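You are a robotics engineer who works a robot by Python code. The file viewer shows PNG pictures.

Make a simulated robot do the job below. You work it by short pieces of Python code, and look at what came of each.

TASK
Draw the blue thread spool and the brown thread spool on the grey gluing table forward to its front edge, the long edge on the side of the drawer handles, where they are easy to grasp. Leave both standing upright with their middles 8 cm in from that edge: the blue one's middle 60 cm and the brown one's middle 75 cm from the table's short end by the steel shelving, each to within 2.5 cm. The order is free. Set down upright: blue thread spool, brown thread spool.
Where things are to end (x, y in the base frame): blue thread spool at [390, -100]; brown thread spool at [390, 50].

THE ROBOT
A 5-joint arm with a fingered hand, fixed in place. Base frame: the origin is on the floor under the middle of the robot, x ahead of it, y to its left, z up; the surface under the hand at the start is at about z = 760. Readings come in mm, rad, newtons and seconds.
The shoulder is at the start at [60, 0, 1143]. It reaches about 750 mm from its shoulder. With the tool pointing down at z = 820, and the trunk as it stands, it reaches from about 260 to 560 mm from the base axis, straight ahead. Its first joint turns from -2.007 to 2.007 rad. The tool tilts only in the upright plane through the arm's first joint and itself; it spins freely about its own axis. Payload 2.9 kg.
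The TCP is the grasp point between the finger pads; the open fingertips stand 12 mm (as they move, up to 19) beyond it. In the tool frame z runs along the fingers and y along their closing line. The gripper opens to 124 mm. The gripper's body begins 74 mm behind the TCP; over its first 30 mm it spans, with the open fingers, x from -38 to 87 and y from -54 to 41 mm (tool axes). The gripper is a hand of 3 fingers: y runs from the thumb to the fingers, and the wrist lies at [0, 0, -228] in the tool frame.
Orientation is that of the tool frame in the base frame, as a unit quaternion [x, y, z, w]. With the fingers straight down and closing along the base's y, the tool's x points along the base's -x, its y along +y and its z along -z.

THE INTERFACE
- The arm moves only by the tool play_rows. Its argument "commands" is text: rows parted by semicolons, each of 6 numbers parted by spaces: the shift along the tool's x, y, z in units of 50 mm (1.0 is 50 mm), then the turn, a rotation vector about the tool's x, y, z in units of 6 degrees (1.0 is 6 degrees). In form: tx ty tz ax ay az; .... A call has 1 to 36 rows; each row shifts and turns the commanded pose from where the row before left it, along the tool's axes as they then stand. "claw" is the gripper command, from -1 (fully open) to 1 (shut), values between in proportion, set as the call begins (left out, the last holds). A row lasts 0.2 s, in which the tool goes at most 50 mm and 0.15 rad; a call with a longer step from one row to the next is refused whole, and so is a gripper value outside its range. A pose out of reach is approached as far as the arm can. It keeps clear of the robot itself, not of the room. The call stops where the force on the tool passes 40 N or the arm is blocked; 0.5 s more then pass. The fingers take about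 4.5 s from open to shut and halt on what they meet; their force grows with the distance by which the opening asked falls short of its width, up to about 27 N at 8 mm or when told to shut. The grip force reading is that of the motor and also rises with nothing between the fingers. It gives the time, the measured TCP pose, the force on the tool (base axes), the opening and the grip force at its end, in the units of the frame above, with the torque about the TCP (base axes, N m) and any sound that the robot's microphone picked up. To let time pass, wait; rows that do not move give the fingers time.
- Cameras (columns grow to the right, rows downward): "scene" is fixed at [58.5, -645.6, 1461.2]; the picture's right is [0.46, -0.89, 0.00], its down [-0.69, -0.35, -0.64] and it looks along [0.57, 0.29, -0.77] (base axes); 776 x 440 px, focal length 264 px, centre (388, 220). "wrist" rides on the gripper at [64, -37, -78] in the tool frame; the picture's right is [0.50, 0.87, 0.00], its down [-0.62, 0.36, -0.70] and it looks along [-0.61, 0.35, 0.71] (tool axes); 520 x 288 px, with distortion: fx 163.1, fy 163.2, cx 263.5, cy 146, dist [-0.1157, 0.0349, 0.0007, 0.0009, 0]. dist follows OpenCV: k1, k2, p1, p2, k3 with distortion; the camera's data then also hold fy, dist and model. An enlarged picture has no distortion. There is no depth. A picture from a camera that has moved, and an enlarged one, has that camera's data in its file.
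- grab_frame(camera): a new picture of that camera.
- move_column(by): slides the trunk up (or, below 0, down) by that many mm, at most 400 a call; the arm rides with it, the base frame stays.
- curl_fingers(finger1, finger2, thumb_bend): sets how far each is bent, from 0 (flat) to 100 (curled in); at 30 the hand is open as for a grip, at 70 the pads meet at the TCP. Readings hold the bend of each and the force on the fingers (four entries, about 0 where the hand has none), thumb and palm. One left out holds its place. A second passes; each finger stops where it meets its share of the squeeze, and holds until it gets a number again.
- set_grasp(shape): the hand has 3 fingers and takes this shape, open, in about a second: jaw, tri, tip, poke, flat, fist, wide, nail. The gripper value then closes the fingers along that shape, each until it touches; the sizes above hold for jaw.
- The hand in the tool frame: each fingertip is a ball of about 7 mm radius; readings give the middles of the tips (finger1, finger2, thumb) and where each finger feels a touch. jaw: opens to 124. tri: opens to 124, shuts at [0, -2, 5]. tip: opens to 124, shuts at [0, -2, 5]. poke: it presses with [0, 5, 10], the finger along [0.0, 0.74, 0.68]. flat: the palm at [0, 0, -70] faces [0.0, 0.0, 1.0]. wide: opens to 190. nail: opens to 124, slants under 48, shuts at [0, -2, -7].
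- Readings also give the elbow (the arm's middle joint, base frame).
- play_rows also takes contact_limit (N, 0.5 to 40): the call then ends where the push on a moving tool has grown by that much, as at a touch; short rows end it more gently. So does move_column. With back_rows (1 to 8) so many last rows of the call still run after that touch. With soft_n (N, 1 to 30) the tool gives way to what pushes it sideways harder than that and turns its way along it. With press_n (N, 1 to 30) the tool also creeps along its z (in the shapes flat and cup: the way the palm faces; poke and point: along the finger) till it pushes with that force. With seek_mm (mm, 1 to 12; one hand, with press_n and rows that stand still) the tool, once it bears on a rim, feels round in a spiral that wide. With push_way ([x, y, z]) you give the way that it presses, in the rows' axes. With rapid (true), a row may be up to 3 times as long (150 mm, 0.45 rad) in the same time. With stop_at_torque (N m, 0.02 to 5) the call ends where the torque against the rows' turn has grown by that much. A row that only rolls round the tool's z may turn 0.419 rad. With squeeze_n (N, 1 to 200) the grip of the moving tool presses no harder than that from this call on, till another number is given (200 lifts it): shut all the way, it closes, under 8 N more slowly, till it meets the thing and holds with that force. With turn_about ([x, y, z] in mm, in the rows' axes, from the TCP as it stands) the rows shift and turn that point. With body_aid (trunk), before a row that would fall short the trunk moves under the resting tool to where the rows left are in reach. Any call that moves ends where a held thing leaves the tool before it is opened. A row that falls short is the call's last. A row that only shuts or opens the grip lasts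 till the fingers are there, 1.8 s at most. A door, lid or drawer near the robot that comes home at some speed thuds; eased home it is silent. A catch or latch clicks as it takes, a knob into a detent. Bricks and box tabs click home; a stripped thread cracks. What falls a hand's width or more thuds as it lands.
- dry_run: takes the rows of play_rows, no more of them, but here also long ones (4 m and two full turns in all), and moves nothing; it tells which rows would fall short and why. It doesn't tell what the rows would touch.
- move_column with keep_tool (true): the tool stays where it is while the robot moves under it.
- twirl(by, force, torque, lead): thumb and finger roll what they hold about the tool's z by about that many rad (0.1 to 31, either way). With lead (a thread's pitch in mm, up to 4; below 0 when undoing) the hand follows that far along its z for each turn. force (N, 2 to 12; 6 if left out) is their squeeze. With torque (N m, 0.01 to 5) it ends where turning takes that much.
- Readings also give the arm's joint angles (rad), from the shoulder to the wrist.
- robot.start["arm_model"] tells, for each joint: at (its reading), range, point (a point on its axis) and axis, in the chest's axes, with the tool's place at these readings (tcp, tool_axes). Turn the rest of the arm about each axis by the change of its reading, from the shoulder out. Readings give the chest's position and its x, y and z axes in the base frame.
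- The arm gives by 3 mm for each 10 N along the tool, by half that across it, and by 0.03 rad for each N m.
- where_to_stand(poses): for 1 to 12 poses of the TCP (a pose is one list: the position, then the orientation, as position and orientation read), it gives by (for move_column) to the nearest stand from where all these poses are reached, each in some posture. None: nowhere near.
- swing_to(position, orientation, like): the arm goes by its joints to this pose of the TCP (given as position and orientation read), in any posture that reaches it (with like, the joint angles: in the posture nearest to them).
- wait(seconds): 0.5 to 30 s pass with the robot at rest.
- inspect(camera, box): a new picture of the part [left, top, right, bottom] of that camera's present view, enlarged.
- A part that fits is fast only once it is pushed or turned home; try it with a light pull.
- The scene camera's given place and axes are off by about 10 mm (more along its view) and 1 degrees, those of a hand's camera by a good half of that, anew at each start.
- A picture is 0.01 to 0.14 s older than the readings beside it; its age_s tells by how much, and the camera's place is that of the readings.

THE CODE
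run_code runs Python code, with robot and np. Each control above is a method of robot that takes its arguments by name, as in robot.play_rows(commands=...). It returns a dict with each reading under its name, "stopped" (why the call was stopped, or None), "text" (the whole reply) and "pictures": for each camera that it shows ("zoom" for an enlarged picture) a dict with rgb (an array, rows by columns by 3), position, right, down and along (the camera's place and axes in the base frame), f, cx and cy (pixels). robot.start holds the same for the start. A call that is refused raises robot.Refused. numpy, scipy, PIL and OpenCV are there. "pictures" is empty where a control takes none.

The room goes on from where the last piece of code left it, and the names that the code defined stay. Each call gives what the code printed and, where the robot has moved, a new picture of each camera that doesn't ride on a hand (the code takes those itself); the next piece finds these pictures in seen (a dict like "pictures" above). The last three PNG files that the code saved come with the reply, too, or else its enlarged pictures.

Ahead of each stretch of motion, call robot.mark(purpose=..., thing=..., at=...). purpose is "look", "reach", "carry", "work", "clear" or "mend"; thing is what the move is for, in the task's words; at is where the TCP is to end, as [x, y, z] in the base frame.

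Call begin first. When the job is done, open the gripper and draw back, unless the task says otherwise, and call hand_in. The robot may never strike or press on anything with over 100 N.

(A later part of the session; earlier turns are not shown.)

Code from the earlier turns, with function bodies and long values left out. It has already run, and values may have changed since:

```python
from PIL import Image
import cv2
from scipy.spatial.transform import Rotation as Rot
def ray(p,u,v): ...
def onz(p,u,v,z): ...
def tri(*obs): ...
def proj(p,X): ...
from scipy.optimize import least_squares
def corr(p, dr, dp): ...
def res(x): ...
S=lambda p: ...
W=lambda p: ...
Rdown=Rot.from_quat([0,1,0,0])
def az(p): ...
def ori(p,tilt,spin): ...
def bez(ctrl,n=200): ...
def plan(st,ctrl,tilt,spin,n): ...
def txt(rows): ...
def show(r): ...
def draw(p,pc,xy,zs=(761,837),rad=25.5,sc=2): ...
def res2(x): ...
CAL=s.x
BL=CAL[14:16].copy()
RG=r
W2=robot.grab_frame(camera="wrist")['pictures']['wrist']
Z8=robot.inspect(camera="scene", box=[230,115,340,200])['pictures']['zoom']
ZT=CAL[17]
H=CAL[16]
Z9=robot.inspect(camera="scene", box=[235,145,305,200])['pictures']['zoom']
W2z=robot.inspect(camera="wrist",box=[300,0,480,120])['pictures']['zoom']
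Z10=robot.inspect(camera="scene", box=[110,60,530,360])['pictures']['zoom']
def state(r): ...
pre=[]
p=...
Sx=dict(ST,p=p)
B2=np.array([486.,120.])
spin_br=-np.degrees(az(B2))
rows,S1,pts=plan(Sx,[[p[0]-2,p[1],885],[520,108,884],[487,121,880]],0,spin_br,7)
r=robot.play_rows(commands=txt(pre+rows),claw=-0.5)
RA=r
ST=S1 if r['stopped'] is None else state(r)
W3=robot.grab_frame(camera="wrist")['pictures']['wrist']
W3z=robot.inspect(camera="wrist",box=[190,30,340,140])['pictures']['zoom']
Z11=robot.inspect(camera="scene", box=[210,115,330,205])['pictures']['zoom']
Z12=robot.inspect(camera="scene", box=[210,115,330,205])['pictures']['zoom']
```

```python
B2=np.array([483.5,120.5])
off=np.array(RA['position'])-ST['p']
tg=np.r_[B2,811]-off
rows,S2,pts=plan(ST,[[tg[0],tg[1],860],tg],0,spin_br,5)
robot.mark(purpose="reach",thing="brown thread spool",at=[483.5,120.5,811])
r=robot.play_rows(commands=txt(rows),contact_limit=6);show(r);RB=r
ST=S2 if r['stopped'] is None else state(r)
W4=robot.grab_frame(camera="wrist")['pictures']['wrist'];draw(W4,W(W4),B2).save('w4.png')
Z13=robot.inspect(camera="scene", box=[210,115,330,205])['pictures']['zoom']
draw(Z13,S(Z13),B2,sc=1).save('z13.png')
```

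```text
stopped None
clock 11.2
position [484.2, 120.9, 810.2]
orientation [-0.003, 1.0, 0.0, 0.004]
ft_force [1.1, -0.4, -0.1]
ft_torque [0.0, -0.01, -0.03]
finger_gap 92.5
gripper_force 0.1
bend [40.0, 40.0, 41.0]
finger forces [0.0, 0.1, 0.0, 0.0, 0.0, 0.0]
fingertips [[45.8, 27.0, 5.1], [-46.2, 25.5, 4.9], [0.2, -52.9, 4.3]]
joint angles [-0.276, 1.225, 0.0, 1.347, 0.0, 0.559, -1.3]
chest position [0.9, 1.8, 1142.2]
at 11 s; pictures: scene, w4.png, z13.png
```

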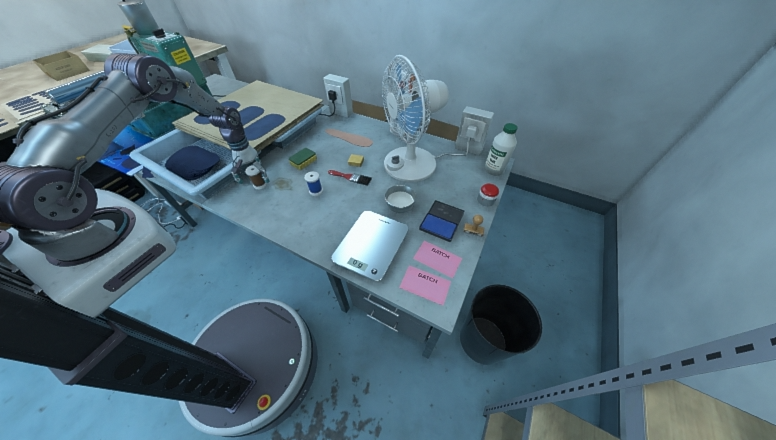

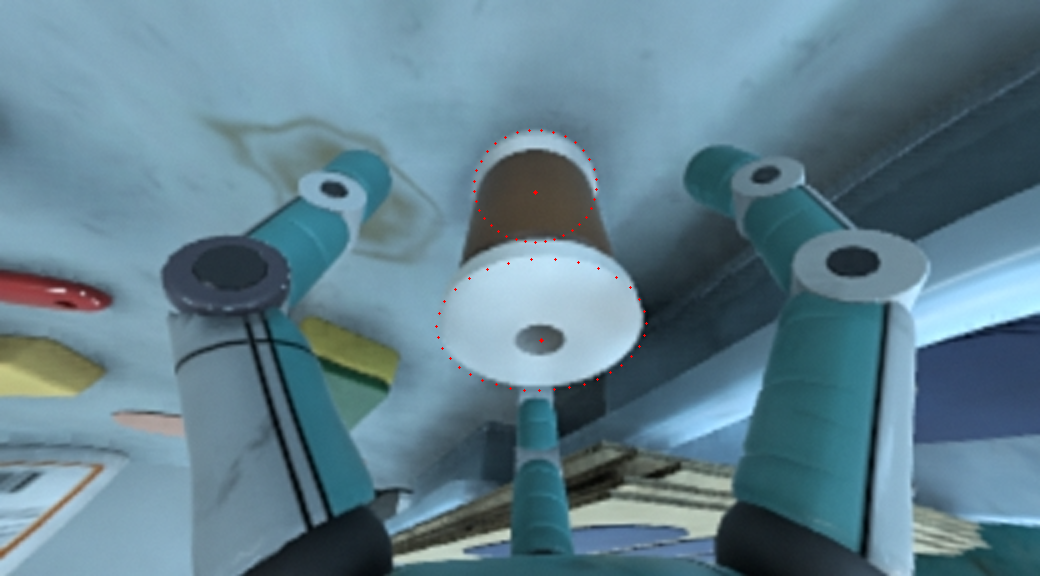

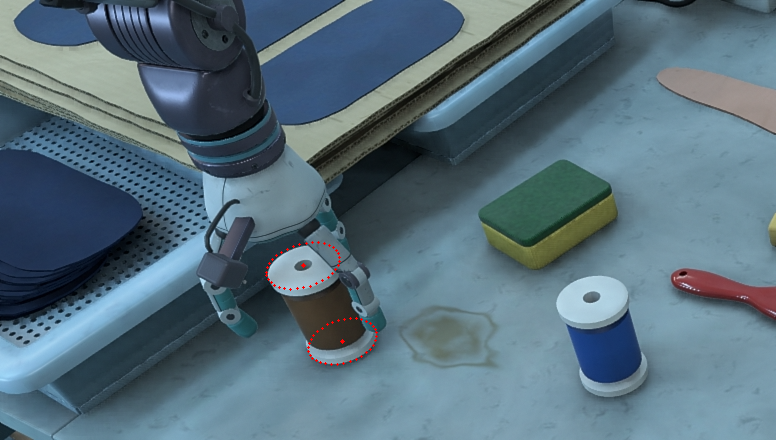

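```python
r=robot.play_rows(commands="0 0 0 0 0 0",claw=1,squeeze_n=12);print(r['text']);RG=r
W5=robot.grab_frame(camera="wrist")['pictures']['wrist'];draw(W5,W(W5),B2).save('w5.png')
Z14=robot.inspect(camera="scene", box=[210,115,330,205])['pictures']['zoom']
draw(Z14,S(Z14),B2,sc=1).save('z14.png')
```

```text
clock: 14.9
position: [484.1, 121.6, 809.7]
orientation: [-0.003, 1.0, 0.0, 0.004]
ft_force: [0.3, 1.1, 1.4]
mean force: [0.0, 0.2, 0.23]
ft_torque: [0.05, -0.01, -0.02]
finger_gap: 35.1
gripper_force: 11.8
shape: jaw
bend: [71.0, 72.0, 51.0]
finger forces: [8.6, 9.1, 0.1, 0.0, 9.3, 0.0]
fingertips: [[6.1, 3.4, 2.2], [-3.4, 2.0, 0.7], [-0.2, -36.6, 5.5]]
touch: [[1.9, 0.5, 1.2], [-1.9, 0.4, 1.1], [0.2, -30.9, 4.8]]
joint angles: [-0.278, 1.222, 0.0, 1.347, 0.0, 0.56, -1.299]
elbow: [336.0, 78.9, 1209.9]
joints allow a turn about the tool's z of: [4.189, -1.571]
trunk travel left (down, up): [-685.0, 305.0]
chest position: [0.6, 1.9, 1142.3]
chest axes: [[1.0, 0.0, -0.001], [0.0, 1.0, -0.0017], [0.001, 0.0018, 1.0]]
stops so far: 1, the hardest at 44 N
at 15 s; pictures: scene, w5.png, z14.png
```

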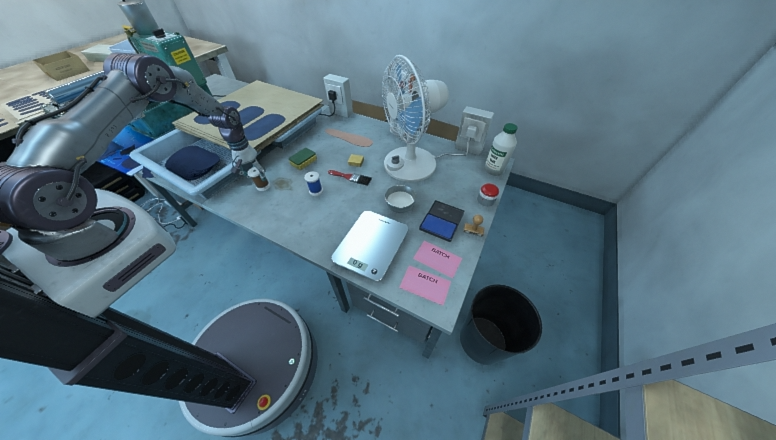

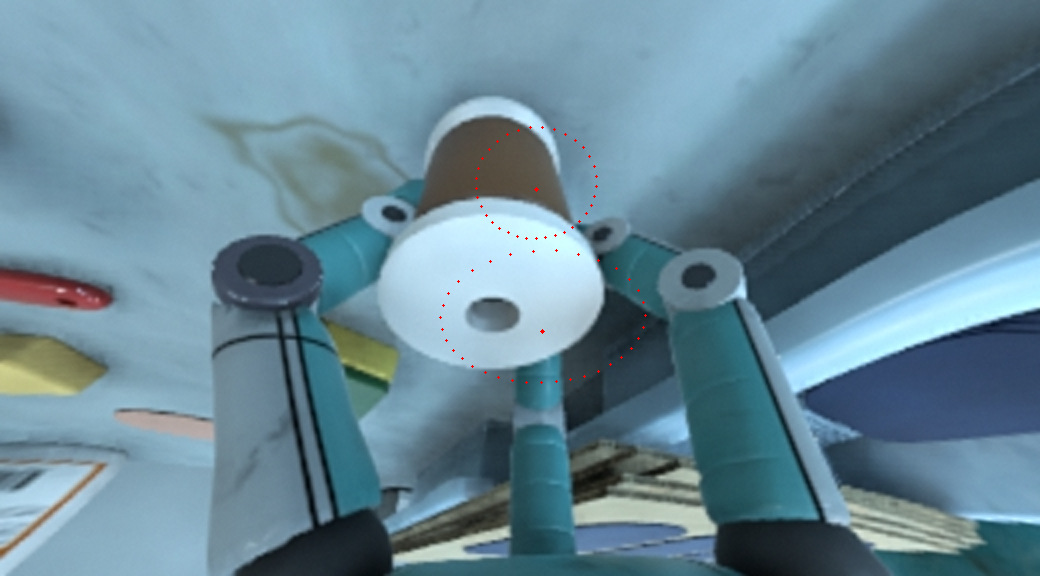

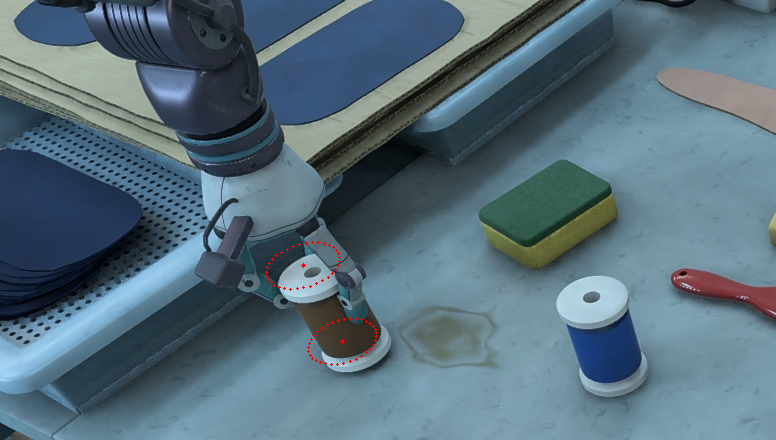

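```python
t1=onz(W(W5),246,157,ZT+H);t2=onz(S(Z14),313,272,ZT+H);print(t1,t2,tri((W(W5),246,157),(S(Z14),313,272)))
B3=(t1[:2]+t2[:2])/2
W5z=robot.inspect(camera="wrist",box=[130,30,390,200])['pictures']['zoom']
draw(W5z,W(W5z),B3).save('w5z.png')
Z15=robot.inspect(camera="scene", box=[225,150,295,200])['pictures']['zoom']
draw(Z15,S(Z15),B3,sc=1).save('z15.png')
```

```text
[484.053 106.549 836.83 ] [481.624 109.247 836.83 ] (array([479.198, 104.59 , 840.988]), [np.float64(0.325935590400978), np.float64(0.3259355904009562)])
at 15 s; pictures: w5z.png, z15.png
```

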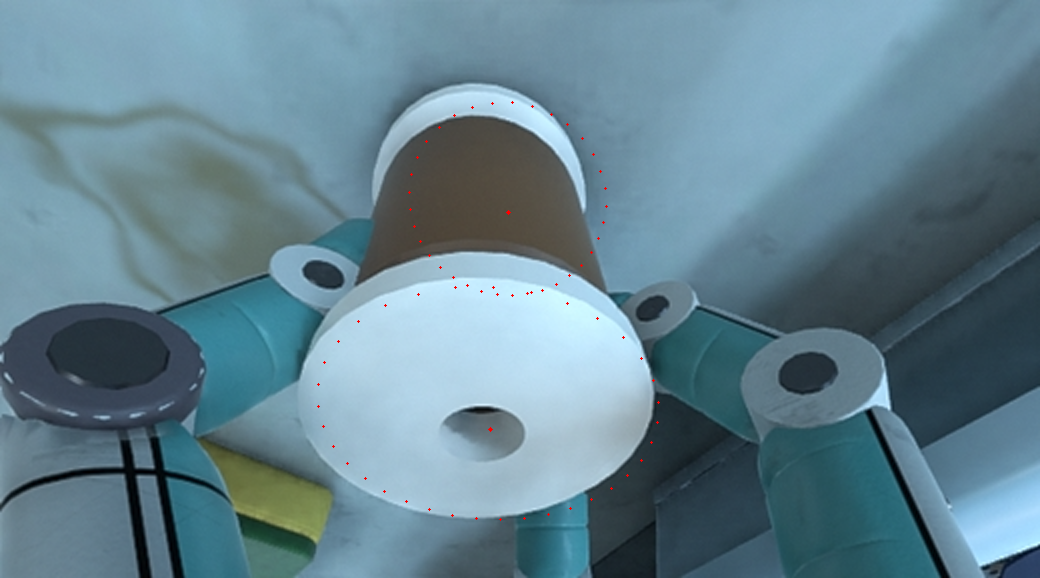

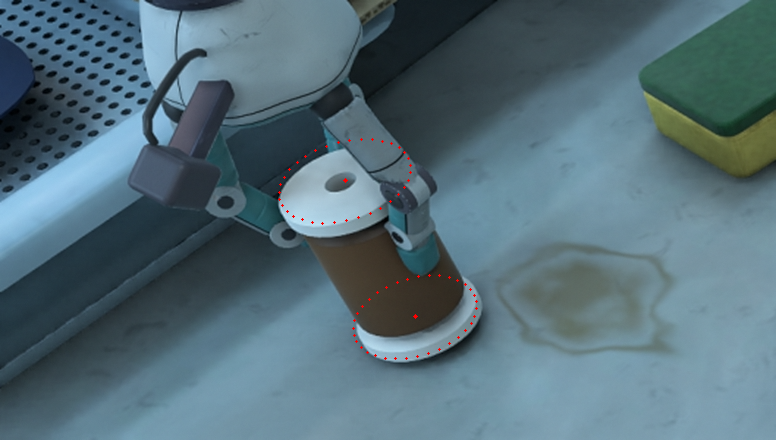

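```python
RAD=25.3
def fit_spool(top_obs,top_rim,base_rim,x0):
    def f(x):
        c=x[:3];a=np.array([x[3],x[4],1.]);a/=np.linalg.norm(a);t=c+H*a;r=[]
        for p,u,v in top_obs:
            o,d=ray(p,u,v);r+=list(np.cross(t-o,d))
        for lst,cc in ((top_rim,t),(base_rim,c)):
            for p,u,v,h in lst:
                o,d=ray(p,u,v);c2=cc+h*a;X=o+d*((c2-o)@a)/(d@a);r.append(np.linalg.norm(X-c2)-RAD)
        return r
    s=least_squares(f,x0,x_scale=[1,1,1,.02,.02]);return s.x,s.fun
w=W(W5z);z=S(Z15)
x,fun=fit_spool([(w,241,217),(z,341,182)],[(w,149,200,0),(w,327,195,0),(w,240,259,0),(w,238,138.5,0),(z,279,203,0),(z,325,224,0)],
 [(w,238,42,0),(w,186,98,7),(w,293,100,7),(z,410,361,0),(z,482,312,2),(z,357,330,6)],[482,100,763,0,0.1])
print(x,fun)
```

```text
[481.804 100.126 763.5    -0.02    0.071] [ 0.364 -0.989 -0.043  0.236  0.299  0.521 -0.2   -0.345 -0.279 -0.215
 -0.081  0.51  -0.249  0.357 -0.146 -0.143  0.377  0.785]
at 15 s; pictures: none, as the robot has not moved
```

```python
off=np.array(RG['position'])-ST['p'];print(off)
T=np.array([392.3,71.5,809.7]);tg=T-off
p=ST['p']
rows,S3,pts=plan(ST,[p+[0,0,38],tg+[0,0,38],tg+[0,0,6]],0,spin_br+np.degrees(az(p)-az(tg)),10);print(pts)
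robot.mark(purpose="carry",thing="brown thread spool",at=[392.3,71.5,809])
r=robot.play_rows(commands=txt(rows));show(r);RC=r
ST=S3 if r['stopped'] is None else state(r)
W6z=robot.inspect(camera="wrist",box=[130,30,390,200])['pictures']['zoom']
draw(W6z,W(W6z),[390,50],zs=(768,844)).save('w6z.png')
Z16=robot.inspect(camera="scene", box=[195,150,295,230])['pictures']['zoom']
draw(Z16,S(Z16),[390,50],zs=(768,844),sc=1).save('z16.png')
```

```text
[ 2.6 -1.8 -0.6]
[[481.284 123.282 813.418]
 [478.249 121.626 821.731]
 [468.829 116.485 830.774]
 [454.179 108.49  836.898]
 [437.004  99.116 839.493]
 [419.691  89.668 838.634]
 [404.518  81.387 834.417]
 [393.959  75.624 827.153]
 [390.003  73.465 819.405]
 [389.7    73.3   816.3  ]]
stopped None
clock 17.4
position [389.6, 70.5, 814.3]
orientation [-0.002, 1.0, 0.001, 0.006]
ft_force [-0.5, -0.4, -0.4]
ft_torque [0.03, 0.0, 0.0]
finger_gap 33.8
gripper_force 11.7
bend [71.0, 72.0, 51.0]
finger forces [9.2, 9.3, 0.0, 0.0, 9.2, 0.1]
fingertips [[6.1, 3.4, 2.2], [-3.4, 1.8, 2.3], [-0.2, -36.6, 5.5]]
joint angles [-0.208, 1.042, 0.0, 1.958, 0.0, 0.129, -1.368]
chest position [0.6, 1.6, 1142.2]
at 17 s; pictures: scene, w6z.png, z16.png
```

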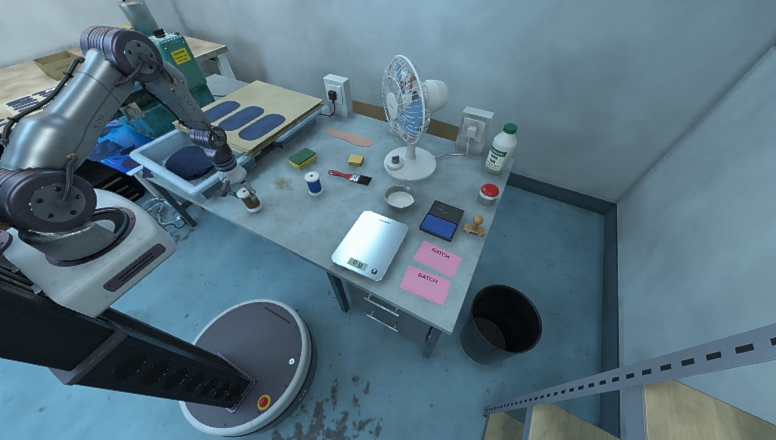

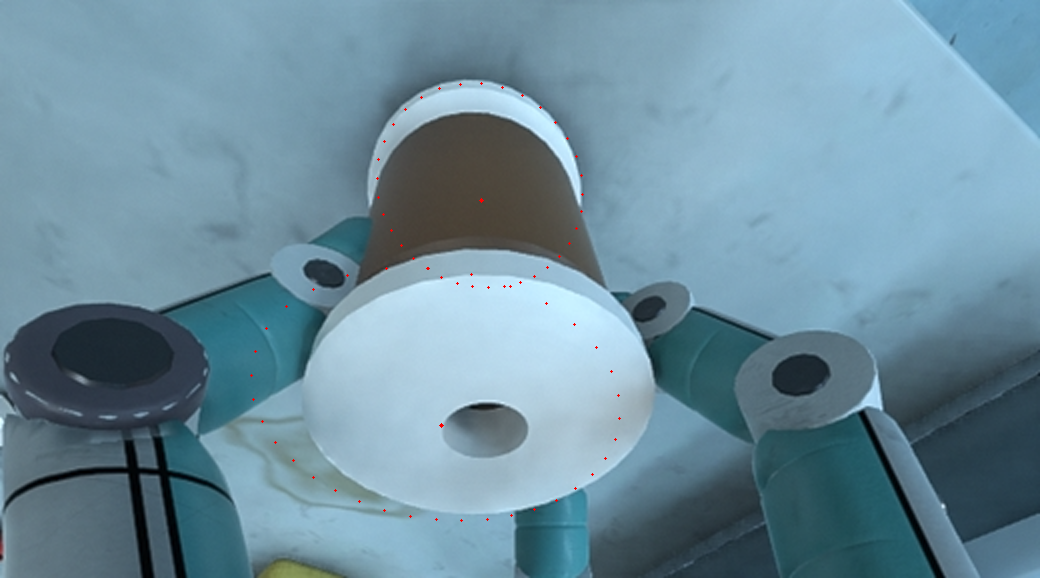

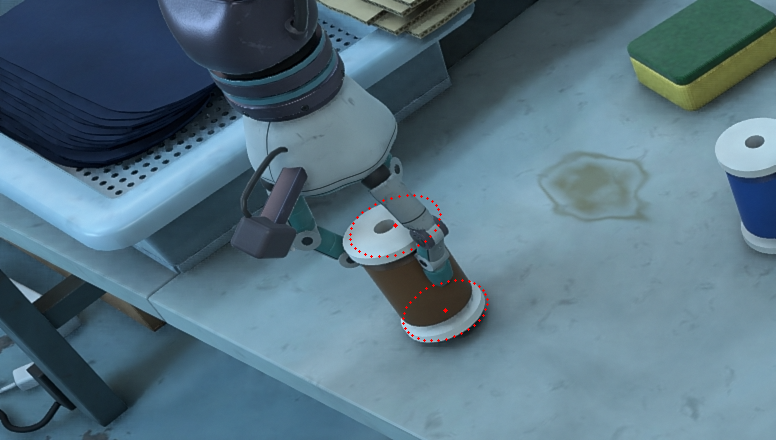

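```python
rows=[];p=ST['p'].copy()
for d in [(1.5,1,-2),(0.5,0.5,-2),(0,0,-1.5),(0,0,-1),(0,0,-1),(0,0,-1)]:
    rows.append(np.r_[ST['R'].inv().apply(d)/50,0,0,0]);p=p+d
r=robot.play_rows(commands=txt(rows),contact_limit=3);print(r['text']);RD=r
ST=dict(ST,p=p) if r['stopped'] is None else state(r)
W7z=robot.inspect(camera="wrist",box=[130,30,390,200])['pictures']['zoom']
draw(W7z,W(W7z),[390,50]).save('w7z.png')
Z17=robot.inspect(camera="scene", box=[195,150,295,230])['pictures']['zoom']
draw(Z17,S(Z17),[390,50],sc=1).save('z17.png')
```

```text
clock: 18.9
position: [393.8, 72.7, 812.1]
orientation: [-0.002, 1.0, 0.001, 0.006]
ft_force: [-0.4, -0.1, -0.6]
ft_torque: [0.01, -0.02, 0.02]
finger_gap: 33.6
gripper_force: 11.8
shape: jaw
bend: [71.0, 72.0, 51.0]
finger forces: [0.0, 10.4, 0.0, 0.0, 9.5, 0.0]
fingertips: [[6.1, 3.4, 2.2], [-3.2, 1.7, 1.9], [-0.2, -36.6, 5.5]]
touch: [-, [-0.8, -0.1, 1.6], [1.8, -31.7, 4.8]]
joint angles: [-0.213, 1.054, 0.0, 1.941, 0.0, 0.133, -1.363]
elbow: [327.7, 57.1, 1260.1]
joints allow a turn about the tool's z of: [4.363, -1.571]
trunk travel left (down, up): [-684.0, 306.0]
chest position: [0.5, 1.6, 1142.2]
chest axes: [[1.0, 0.0, -0.0009], [0.0, 1.0, -0.0015], [0.0009, 0.0015, 1.0]]
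stops so far: 1, the hardest at 44 N
stopped in row 5: the force on the tool changed by as much as was asked; the commanded pose now lies on the row's line, as far along as the tool got
at 19 s; pictures: scene, w7z.png, z17.png
```

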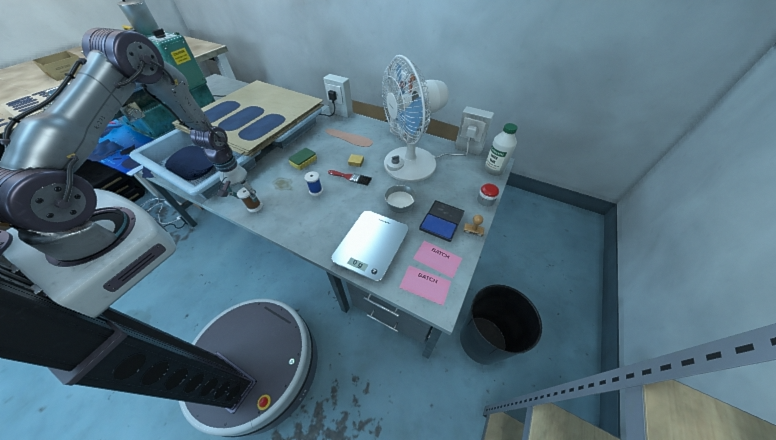

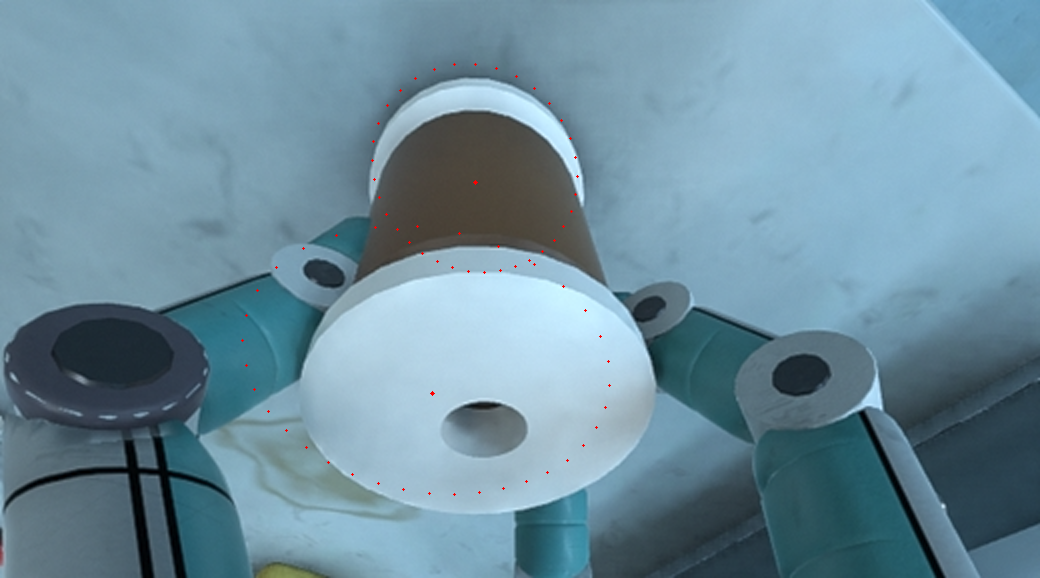

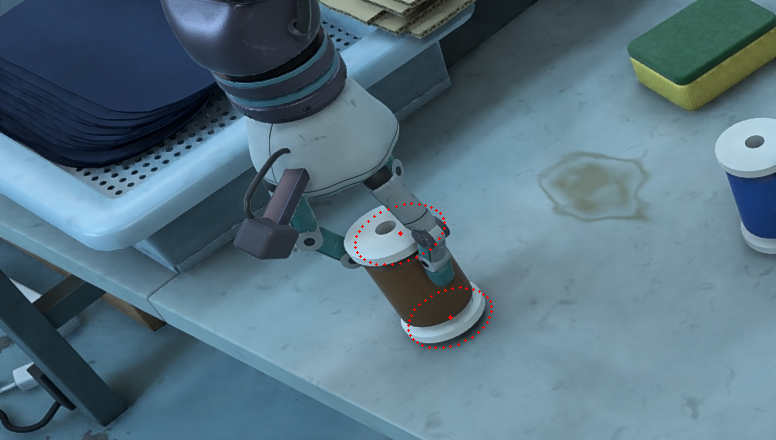

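```python
d=np.array([0,0,-2.5])
r=robot.play_rows(commands=txt([np.r_[ST['R'].inv().apply(d)/50,0,0,0]]));print(r['position'],r['ft_force'])
ST=dict(ST,p=ST['p']+d)
robot.mark(purpose="clear",thing="brown thread spool",at=[393,62,875])
r=robot.play_rows(commands="0 0 0 0 0 0",claw=-0.7);show(r);RE=r
W8=robot.grab_frame(camera="wrist")['pictures']['wrist'];draw(W8,W(W8),[390,50]).save('w8.png')
Z18=robot.inspect(camera="scene", box=[210,145,340,225])['pictures']['zoom']
im=np.array(draw(Z18,S(Z18),[390,50],sc=1));draw(dict(Z18,rgb=im),S(Z18),BL,sc=1).save('z18.png')
```

```text
[393.2, 73.0, 810.3] [0.1, -1.0, 3.0]
stopped None
clock 21.4
position [393.2, 73.0, 810.5]
orientation [-0.002, 1.0, 0.001, 0.006]
ft_force [0.0, -0.8, 0.3]
ft_torque [-0.02, -0.01, -0.02]
finger_gap 107.0
gripper_force 0.0
bend [37.0, 36.0, 35.0]
finger forces [0.0, 0.0, 0.0, 0.0, 0.0, 0.1]
fingertips [[51.2, 28.9, 5.4], [-51.3, 29.2, 5.6], [0.7, -61.7, 4.5]]
joint angles [-0.211, 1.058, 0.0, 1.939, 0.0, 0.133, -1.365]
chest position [0.5, 1.6, 1142.2]
at 21 s; pictures: scene, w8.png, z18.png
```

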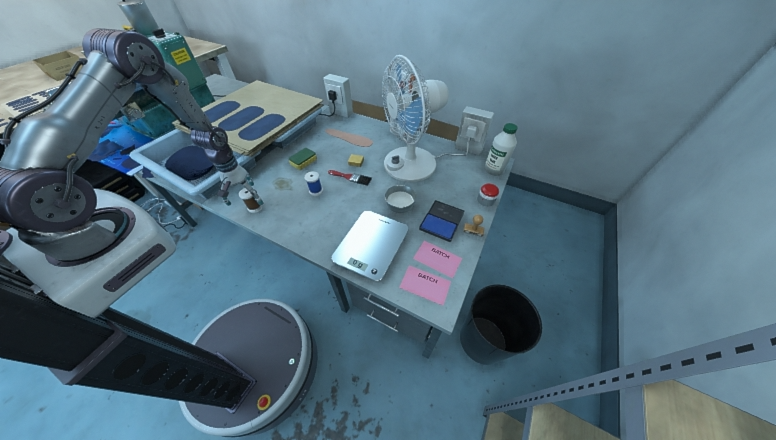

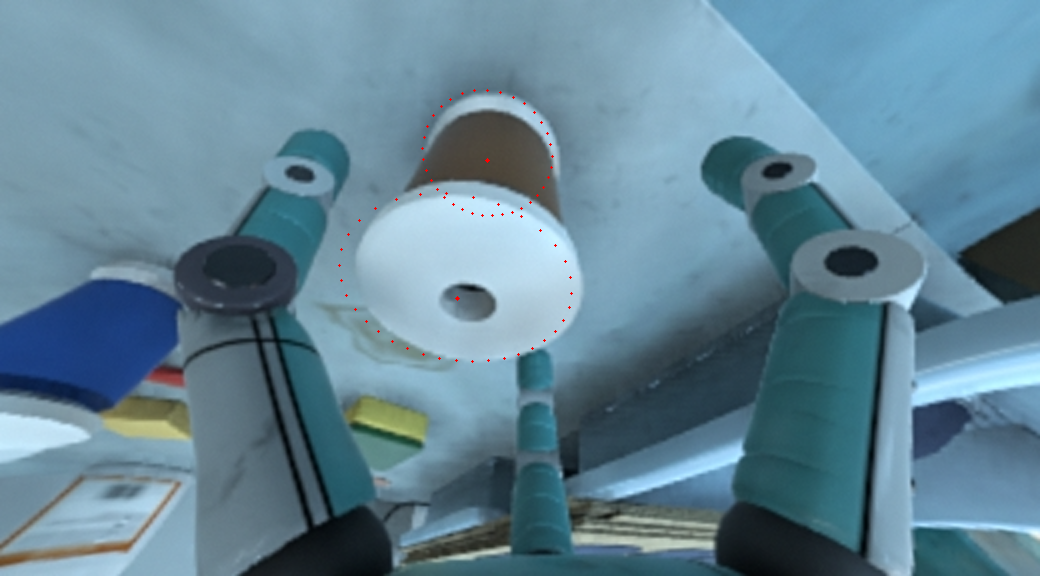

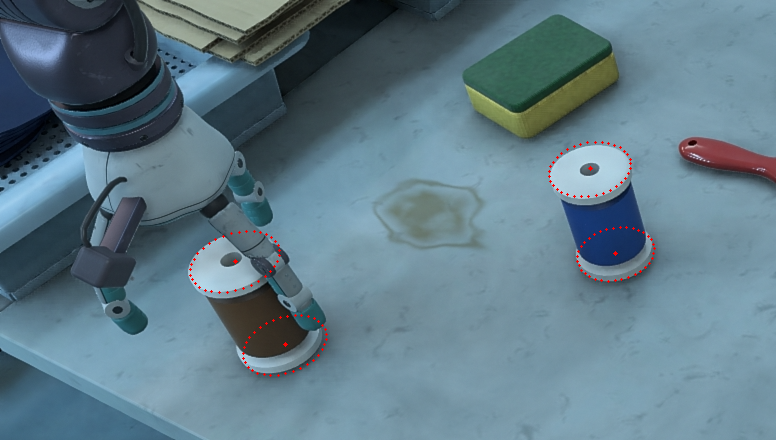

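```python
ST=dict(ST,p=np.array(RE['position']))
p=ST['p'];spin_bl=-np.degrees(az(BL))
rows1,S1,pts=plan(ST,[[392,55,880],[380,50,900],[440,10,905],[549.5,-87,882]],4,spin_bl,12)
for q in pts:
    t=[q+Rdown.apply(t) for t in RE['fingertips']]
    print(q.round(),[round(np.hypot(max(0,np.linalg.norm(a[:2]-[389,52])-25.5),max(0,a[2]-837))-9,1) for a in t])
rows2,S2,_=plan(S1,[[554,-88,811]],4,spin_bl,5)
rows3,S3,_=plan(S2,[[554,-88,850],[390,-80,850],[390,-80,811]],4,spin_bl,10)
print(robot.dry_run(commands=txt(rows1+rows2+rows3))['text'])
```

```text
[393.  72. 815.] [np.float64(33.2), np.float64(39.5), np.float64(7.5)]
[393.  68. 829.] [np.float64(31.1), np.float64(36.8), np.float64(11.1)]
[392.  62. 850.] [np.float64(28.2), np.float64(33.2), np.float64(18.7)]
[396.  50. 876.] [np.float64(33.7), np.float64(42.3), np.float64(43.0)]
[416.  28. 892.] [np.float64(40.6), np.float64(63.2), np.float64(72.5)]
[443.   4. 895.] [np.float64(44.1), np.float64(88.1), np.float64(101.4)]
[471. -19. 894.] [np.float64(49.5), np.float64(116.3), np.float64(131.7)]
[497. -41. 891.] [np.float64(68.6), np.float64(144.9), np.float64(161.3)]
[519. -60. 888.] [np.float64(90.9), np.float64(170.4), np.float64(187.5)]
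[535. -75. 885.] [np.float64(109.8), np.float64(190.5), np.float64(208.1)]
[546. -84. 883.] [np.float64(122.3), np.float64(203.3), np.float64(221.1)]
[550. -87. 882.] [np.float64(126.6), np.float64(207.7), np.float64(225.6)]
every row is in reach
fingertips at the last pose, as now bent (base frame): [[343.0, -48.0, 801.0], [444.0, -54.0, 807.0], [389.0, -142.0, 805.0]]
at 21 s; pictures: scene
```

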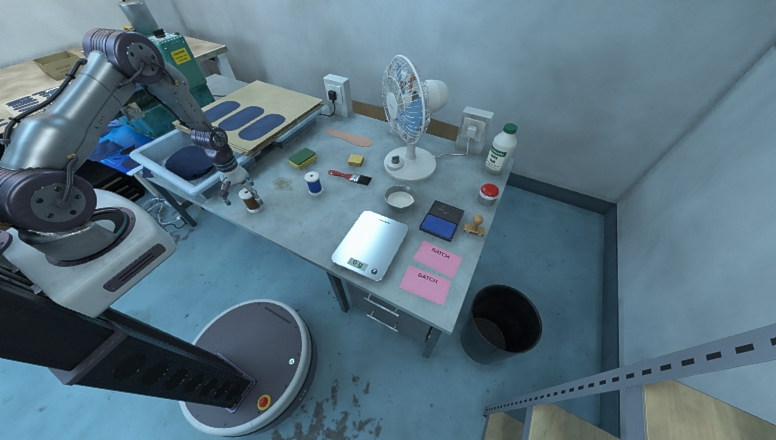

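```python
robot.mark(purpose="reach",thing="blue thread spool",at=[554,-88,811])
r=robot.play_rows(commands=txt(rows1));show(r);RA=r
ST=S1 if r['stopped'] is None else state(r)
W9=robot.grab_frame(camera="wrist")['pictures']['wrist'];Image.fromarray(W9['rgb']).resize((1040,576)).save('w9.png')
W9z=robot.inspect(camera="wrist",box=[190,30,340,140])['pictures']['zoom']
draw(W9z,W(W9z),BL).save('w9z.png')
Z19=robot.inspect(camera="scene", box=[210,135,360,225])['pictures']['zoom']
im=np.array(draw(Z19,S(Z19),[390,50],sc=1));draw(dict(Z19,rgb=im),S(Z19),BL,sc=1).save('z19.png')
```

```text
stopped None
clock 24.3
position [550.2, -86.4, 880.4]
orientation [-0.003, 0.999, -0.005, 0.032]
ft_force [-0.5, 0.1, -0.4]
ft_torque [0.02, -0.01, -0.03]
finger_gap 106.9
gripper_force 0.0
bend [36.0, 36.0, 35.0]
finger forces [0.0, 0.0, 0.0, 0.0, 0.0, 0.0]
fingertips [[51.2, 28.9, 5.4], [-51.3, 29.9, 5.4], [-0.6, -58.8, 5.2]]
joint angles [0.178, 1.178, 0.0, 1.066, 0.0, 0.831, -1.752]
chest position [1.2, 0.8, 1143.6]
at 24 s; pictures: scene, w9.png, w9z.png, z19.png
```

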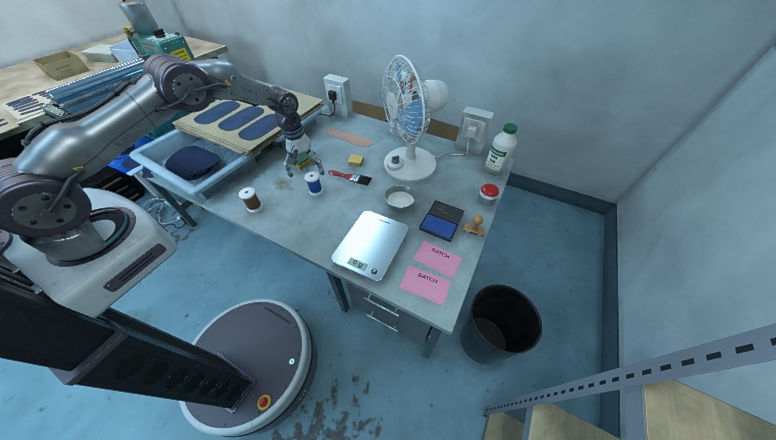

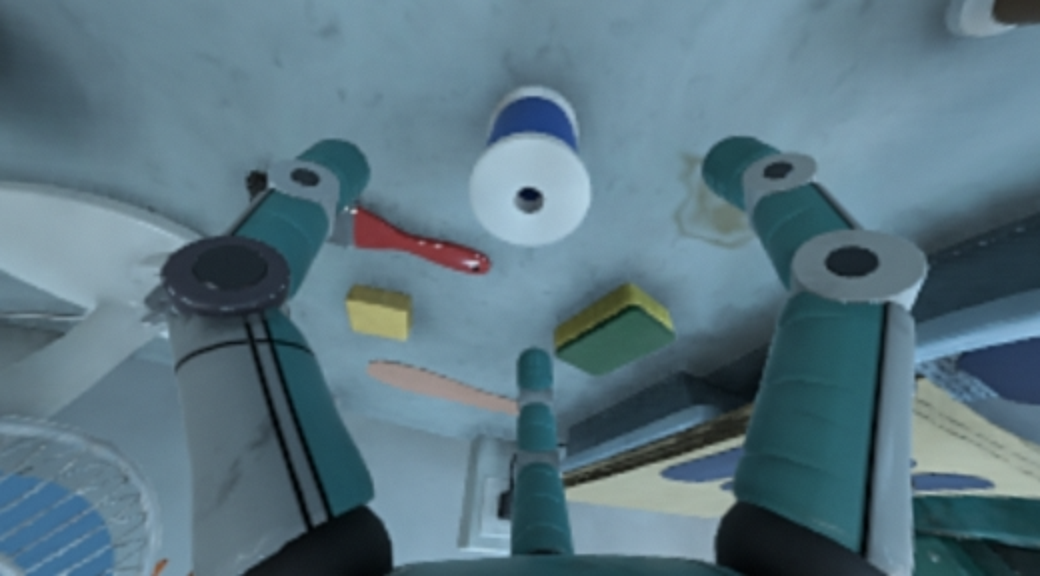

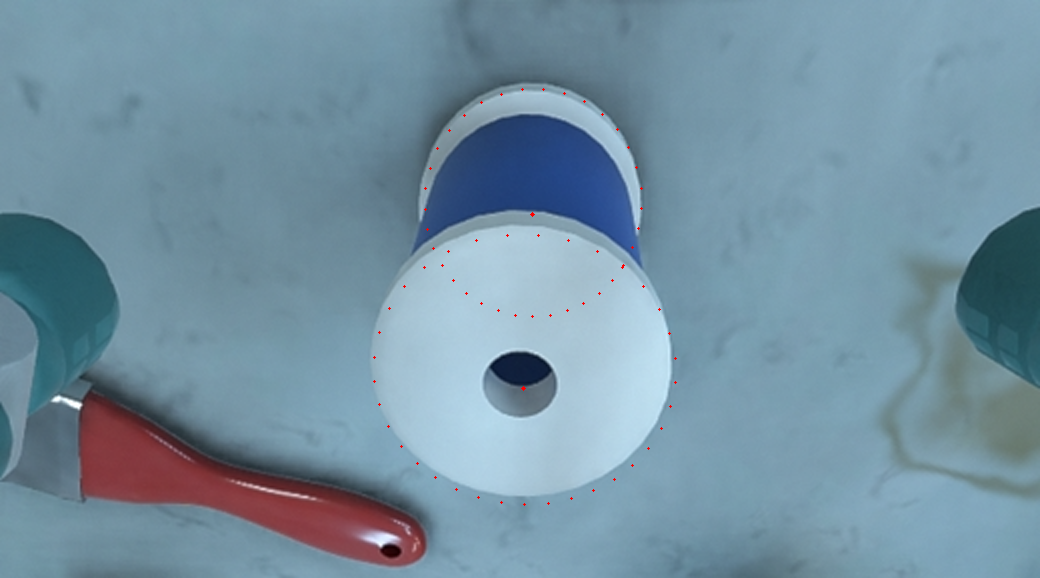

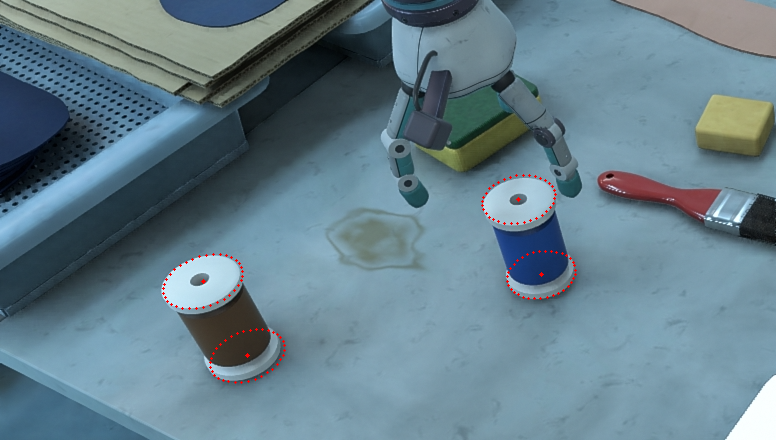

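```python
BL=onz(W(W9z),260,192,ZT+H)[:2];print(BL)
off=np.array(RA['position'])-ST['p']
tg=np.r_[BL,811]-off
rows,S2,pts=plan(ST,[tg],4,spin_bl,5)
r=robot.play_rows(commands=txt(rows),contact_limit=6,claw=-0.5);show(r);RB=r
ST=S2 if r['stopped'] is None else state(r)
W10=robot.grab_frame(camera="wrist")['pictures']['wrist'];draw(W10,W(W10),BL).save('w10.png')
Z20=robot.inspect(camera="scene", box=[210,135,360,225])['pictures']['zoom']
draw(Z20,S(Z20),BL,sc=1).save('z20.png')
```

```text
[554.059 -88.749]
stopped None
clock 27.4
position [554.1, -88.5, 810.5]
orientation [-0.002, 0.999, -0.005, 0.032]
ft_force [-0.7, 0.2, -0.1]
ft_torque [-0.02, 0.0, -0.02]
finger_gap 92.7
gripper_force 0.0
bend [40.0, 40.0, 41.0]
finger forces [0.0, 0.1, 0.0, 0.0, 0.0, 0.0]
fingertips [[45.8, 26.1, 5.0], [-46.4, 27.1, 4.9], [-0.2, -53.6, 4.7]]
joint angles [0.18, 1.386, 0.0, 0.911, 0.0, 0.777, -1.754]
chest position [1.5, 0.8, 1143.6]
at 27 s; pictures: scene, w10.png, z20.png
```

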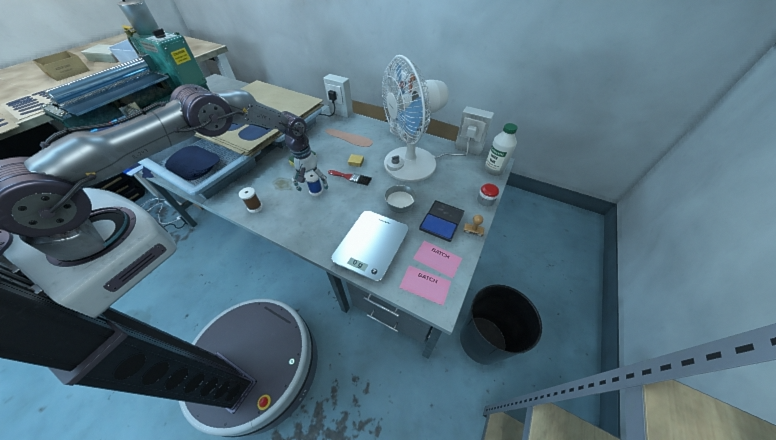

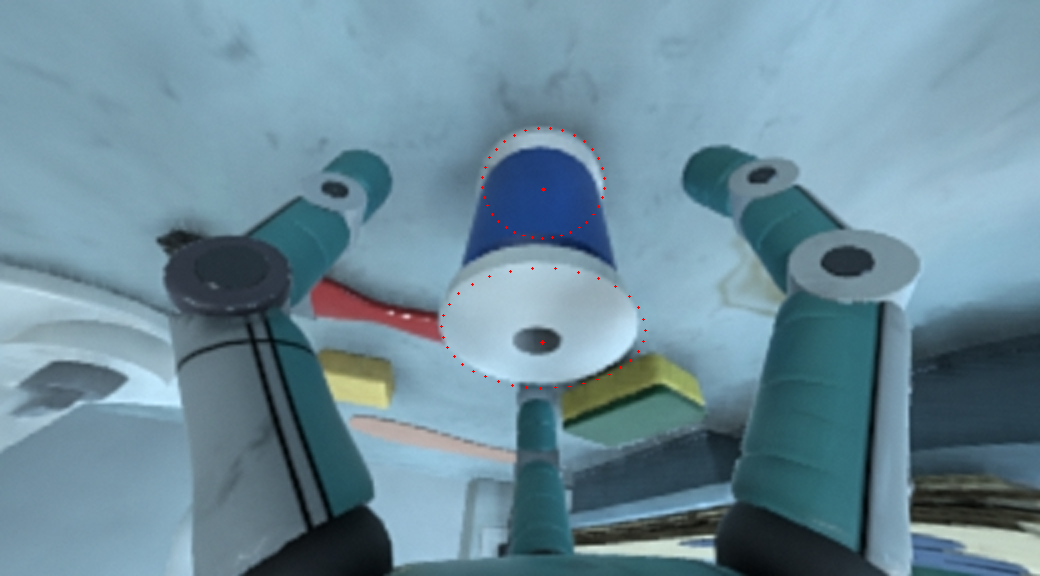

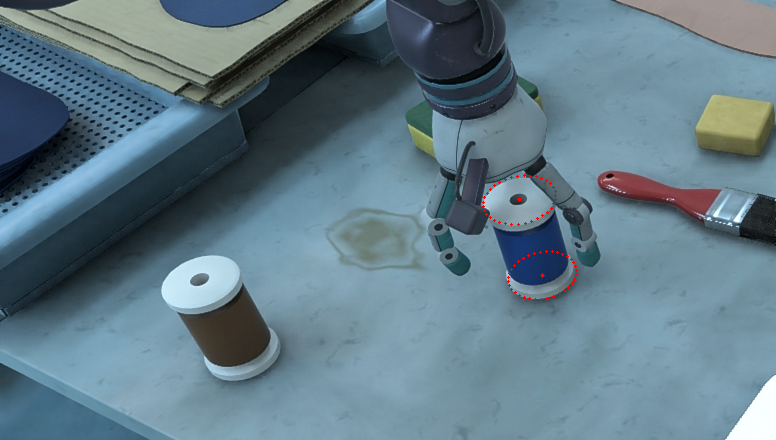

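```python
r=robot.play_rows(commands="0 0 0 0 0 0",claw=0.66,squeeze_n=12);print(r['text']);RG=r
W11z=robot.inspect(camera="wrist",box=[130,40,390,210])['pictures']['zoom']
draw(W11z,W(W11z),BL).save('w11z.png')
Z21=robot.inspect(camera="scene", box=[275,155,345,205])['pictures']['zoom']
draw(Z21,S(Z21),BL,sc=1).save('z21.png')
```

```text
clock: 29.1
position: [554.0, -88.4, 810.3]
orientation: [-0.002, 0.999, -0.005, 0.032]
ft_force: [0.2, -0.5, 0.6]
mean force: [0.08, -0.26, 0.06]
ft_torque: [0.0, 0.01, -0.03]
finger_gap: 32.0
gripper_force: 11.6
shape: jaw
bend: [63.0, 63.0, 59.0]
finger forces: [9.1, 8.2, 0.0, 0.0, 7.6, 0.0]
fingertips: [[15.5, 8.8, 4.4], [-15.7, 9.5, 3.5], [0.3, -21.3, 3.0]]
touch: [[11.5, 7.1, 4.2], [-12.8, 6.3, 3.8], [0.2, -17.6, 2.8]]
joint angles: [0.18, 1.386, 0.0, 0.915, 0.0, 0.775, -1.754]
elbow: [350.9, -53.6, 1164.3]
joints allow a turn about the tool's z of: [4.712, -1.222]
trunk travel left (down, up): [-684.0, 306.0]
chest position: [1.6, 0.8, 1143.6]
chest axes: [[1.0, 0.0, -0.0015], [0.0, 1.0, -0.0007], [0.0015, 0.0007, 1.0]]
stops so far: 1, the hardest at 44 N
at 29 s; pictures: scene, w11z.png, z21.png
```

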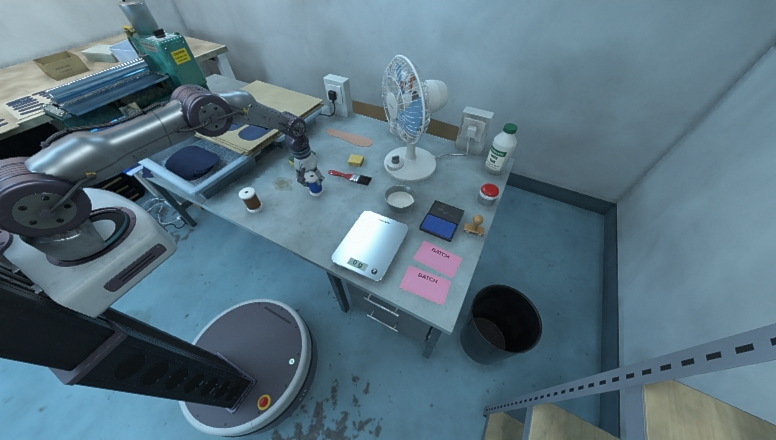

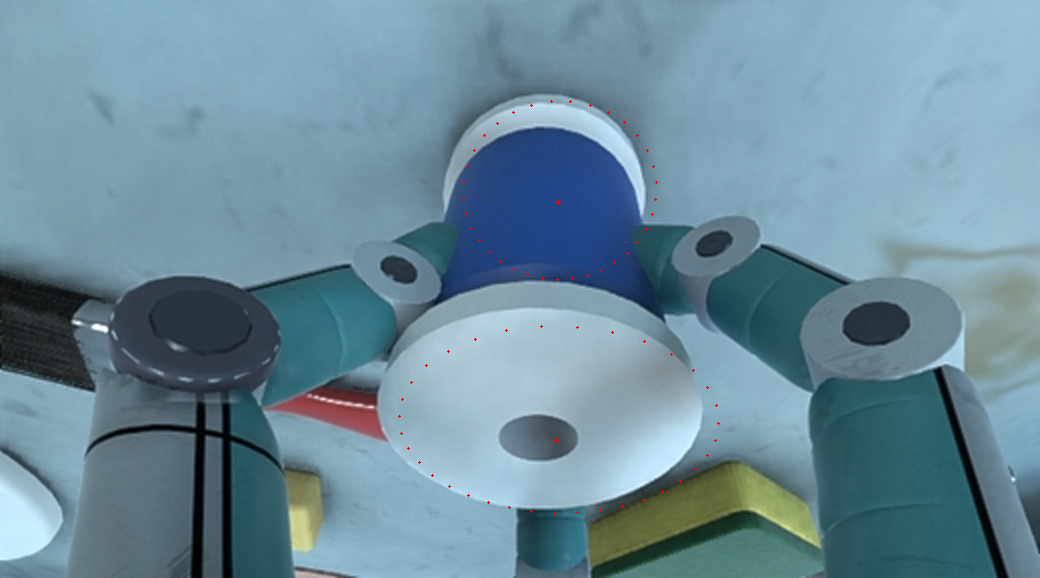

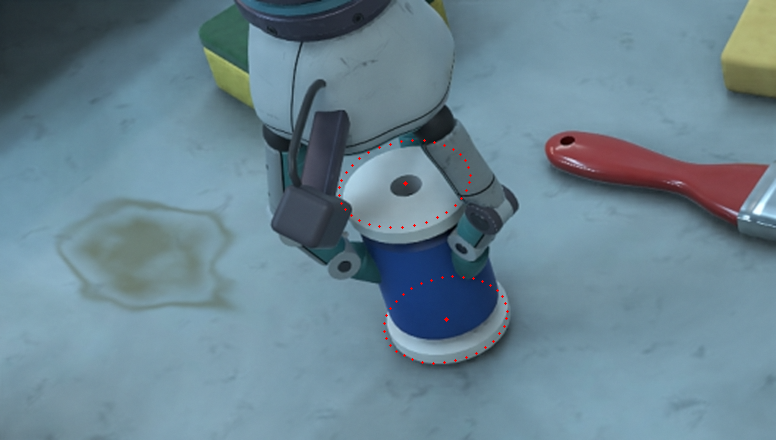

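```python
off=np.array(RG['position'])-ST['p'];print(off)
T=np.array([391,-97.5,810.3]);tg=T-off;p=ST['p']
rows,S3,pts=plan(ST,[p+[0,0,38],tg+[0,0,38],tg+[0,0,5]],4,spin_bl,11)
robot.mark(purpose="carry",thing="blue thread spool",at=list(T))
r=robot.play_rows(commands=txt(rows));show(r);RC=r
ST=S3 if r['stopped'] is None else state(r)
if r['stopped'] is None and r['finger_gap']>26:
    d=np.array([0,0,810.0-r['position'][2]])
    rows=[np.r_[ST['R'].inv().apply(d*k)/50,0,0,0] for k in (.5,.3,.2)]
    r=robot.play_rows(commands=txt(rows),contact_limit=8);show(r);RD=r
    ST=dict(ST,p=np.array(r['position']))
W12z=robot.inspect(camera="wrist",box=[130,40,390,210])['pictures']['zoom']
draw(W12z,W(W12z),[390,-100]).save('w12z.png')
Z22=robot.inspect(camera="scene", box=[220,170,340,250])['pictures']['zoom']
draw(Z22,S(Z22),[390,-100],sc=1).save('z22.png')
```

```text
[ 0.641  0.949 -2.3  ]
stopped None
clock 31.8
position [391.5, -98.3, 814.3]
orientation [0.056, 0.998, -0.008, 0.033]
ft_force [0.6, -0.5, -1.1]
ft_torque [-0.03, 0.0, -0.02]
finger_gap 32.0
gripper_force 11.7
bend [63.0, 63.0, 59.0]
finger forces [9.0, 8.3, 0.0, 0.0, 7.6, 0.0]
fingertips [[15.5, 8.8, 4.4], [-15.7, 9.5, 3.5], [0.3, -21.3, 3.0]]
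joint angles [0.291, 1.037, 0.0, 1.977, 0.0, 0.058, -1.751]
chest position [0.9, 0.7, 1143.6]
stopped None
clock 32.9
position [391.8, -98.8, 812.1]
orientation [0.056, 0.998, -0.008, 0.033]
ft_force [-0.4, 0.2, -1.0]
ft_torque [0.03, 0.03, 0.02]
finger_gap 32.0
gripper_force 11.8
bend [63.0, 63.0, 59.0]
finger forces [9.1, 8.3, 0.0, 0.0, 7.6, 0.0]
fingertips [[15.5, 8.8, 4.4], [-15.7, 9.5, 3.5], [0.3, -21.3, 3.0]]
joint angles [0.291, 1.051, 0.0, 1.974, 0.0, 0.049, -1.751]
chest position [1.0, 0.7, 1143.6]
at 33 s; pictures: scene, w12z.png, z22.png
```

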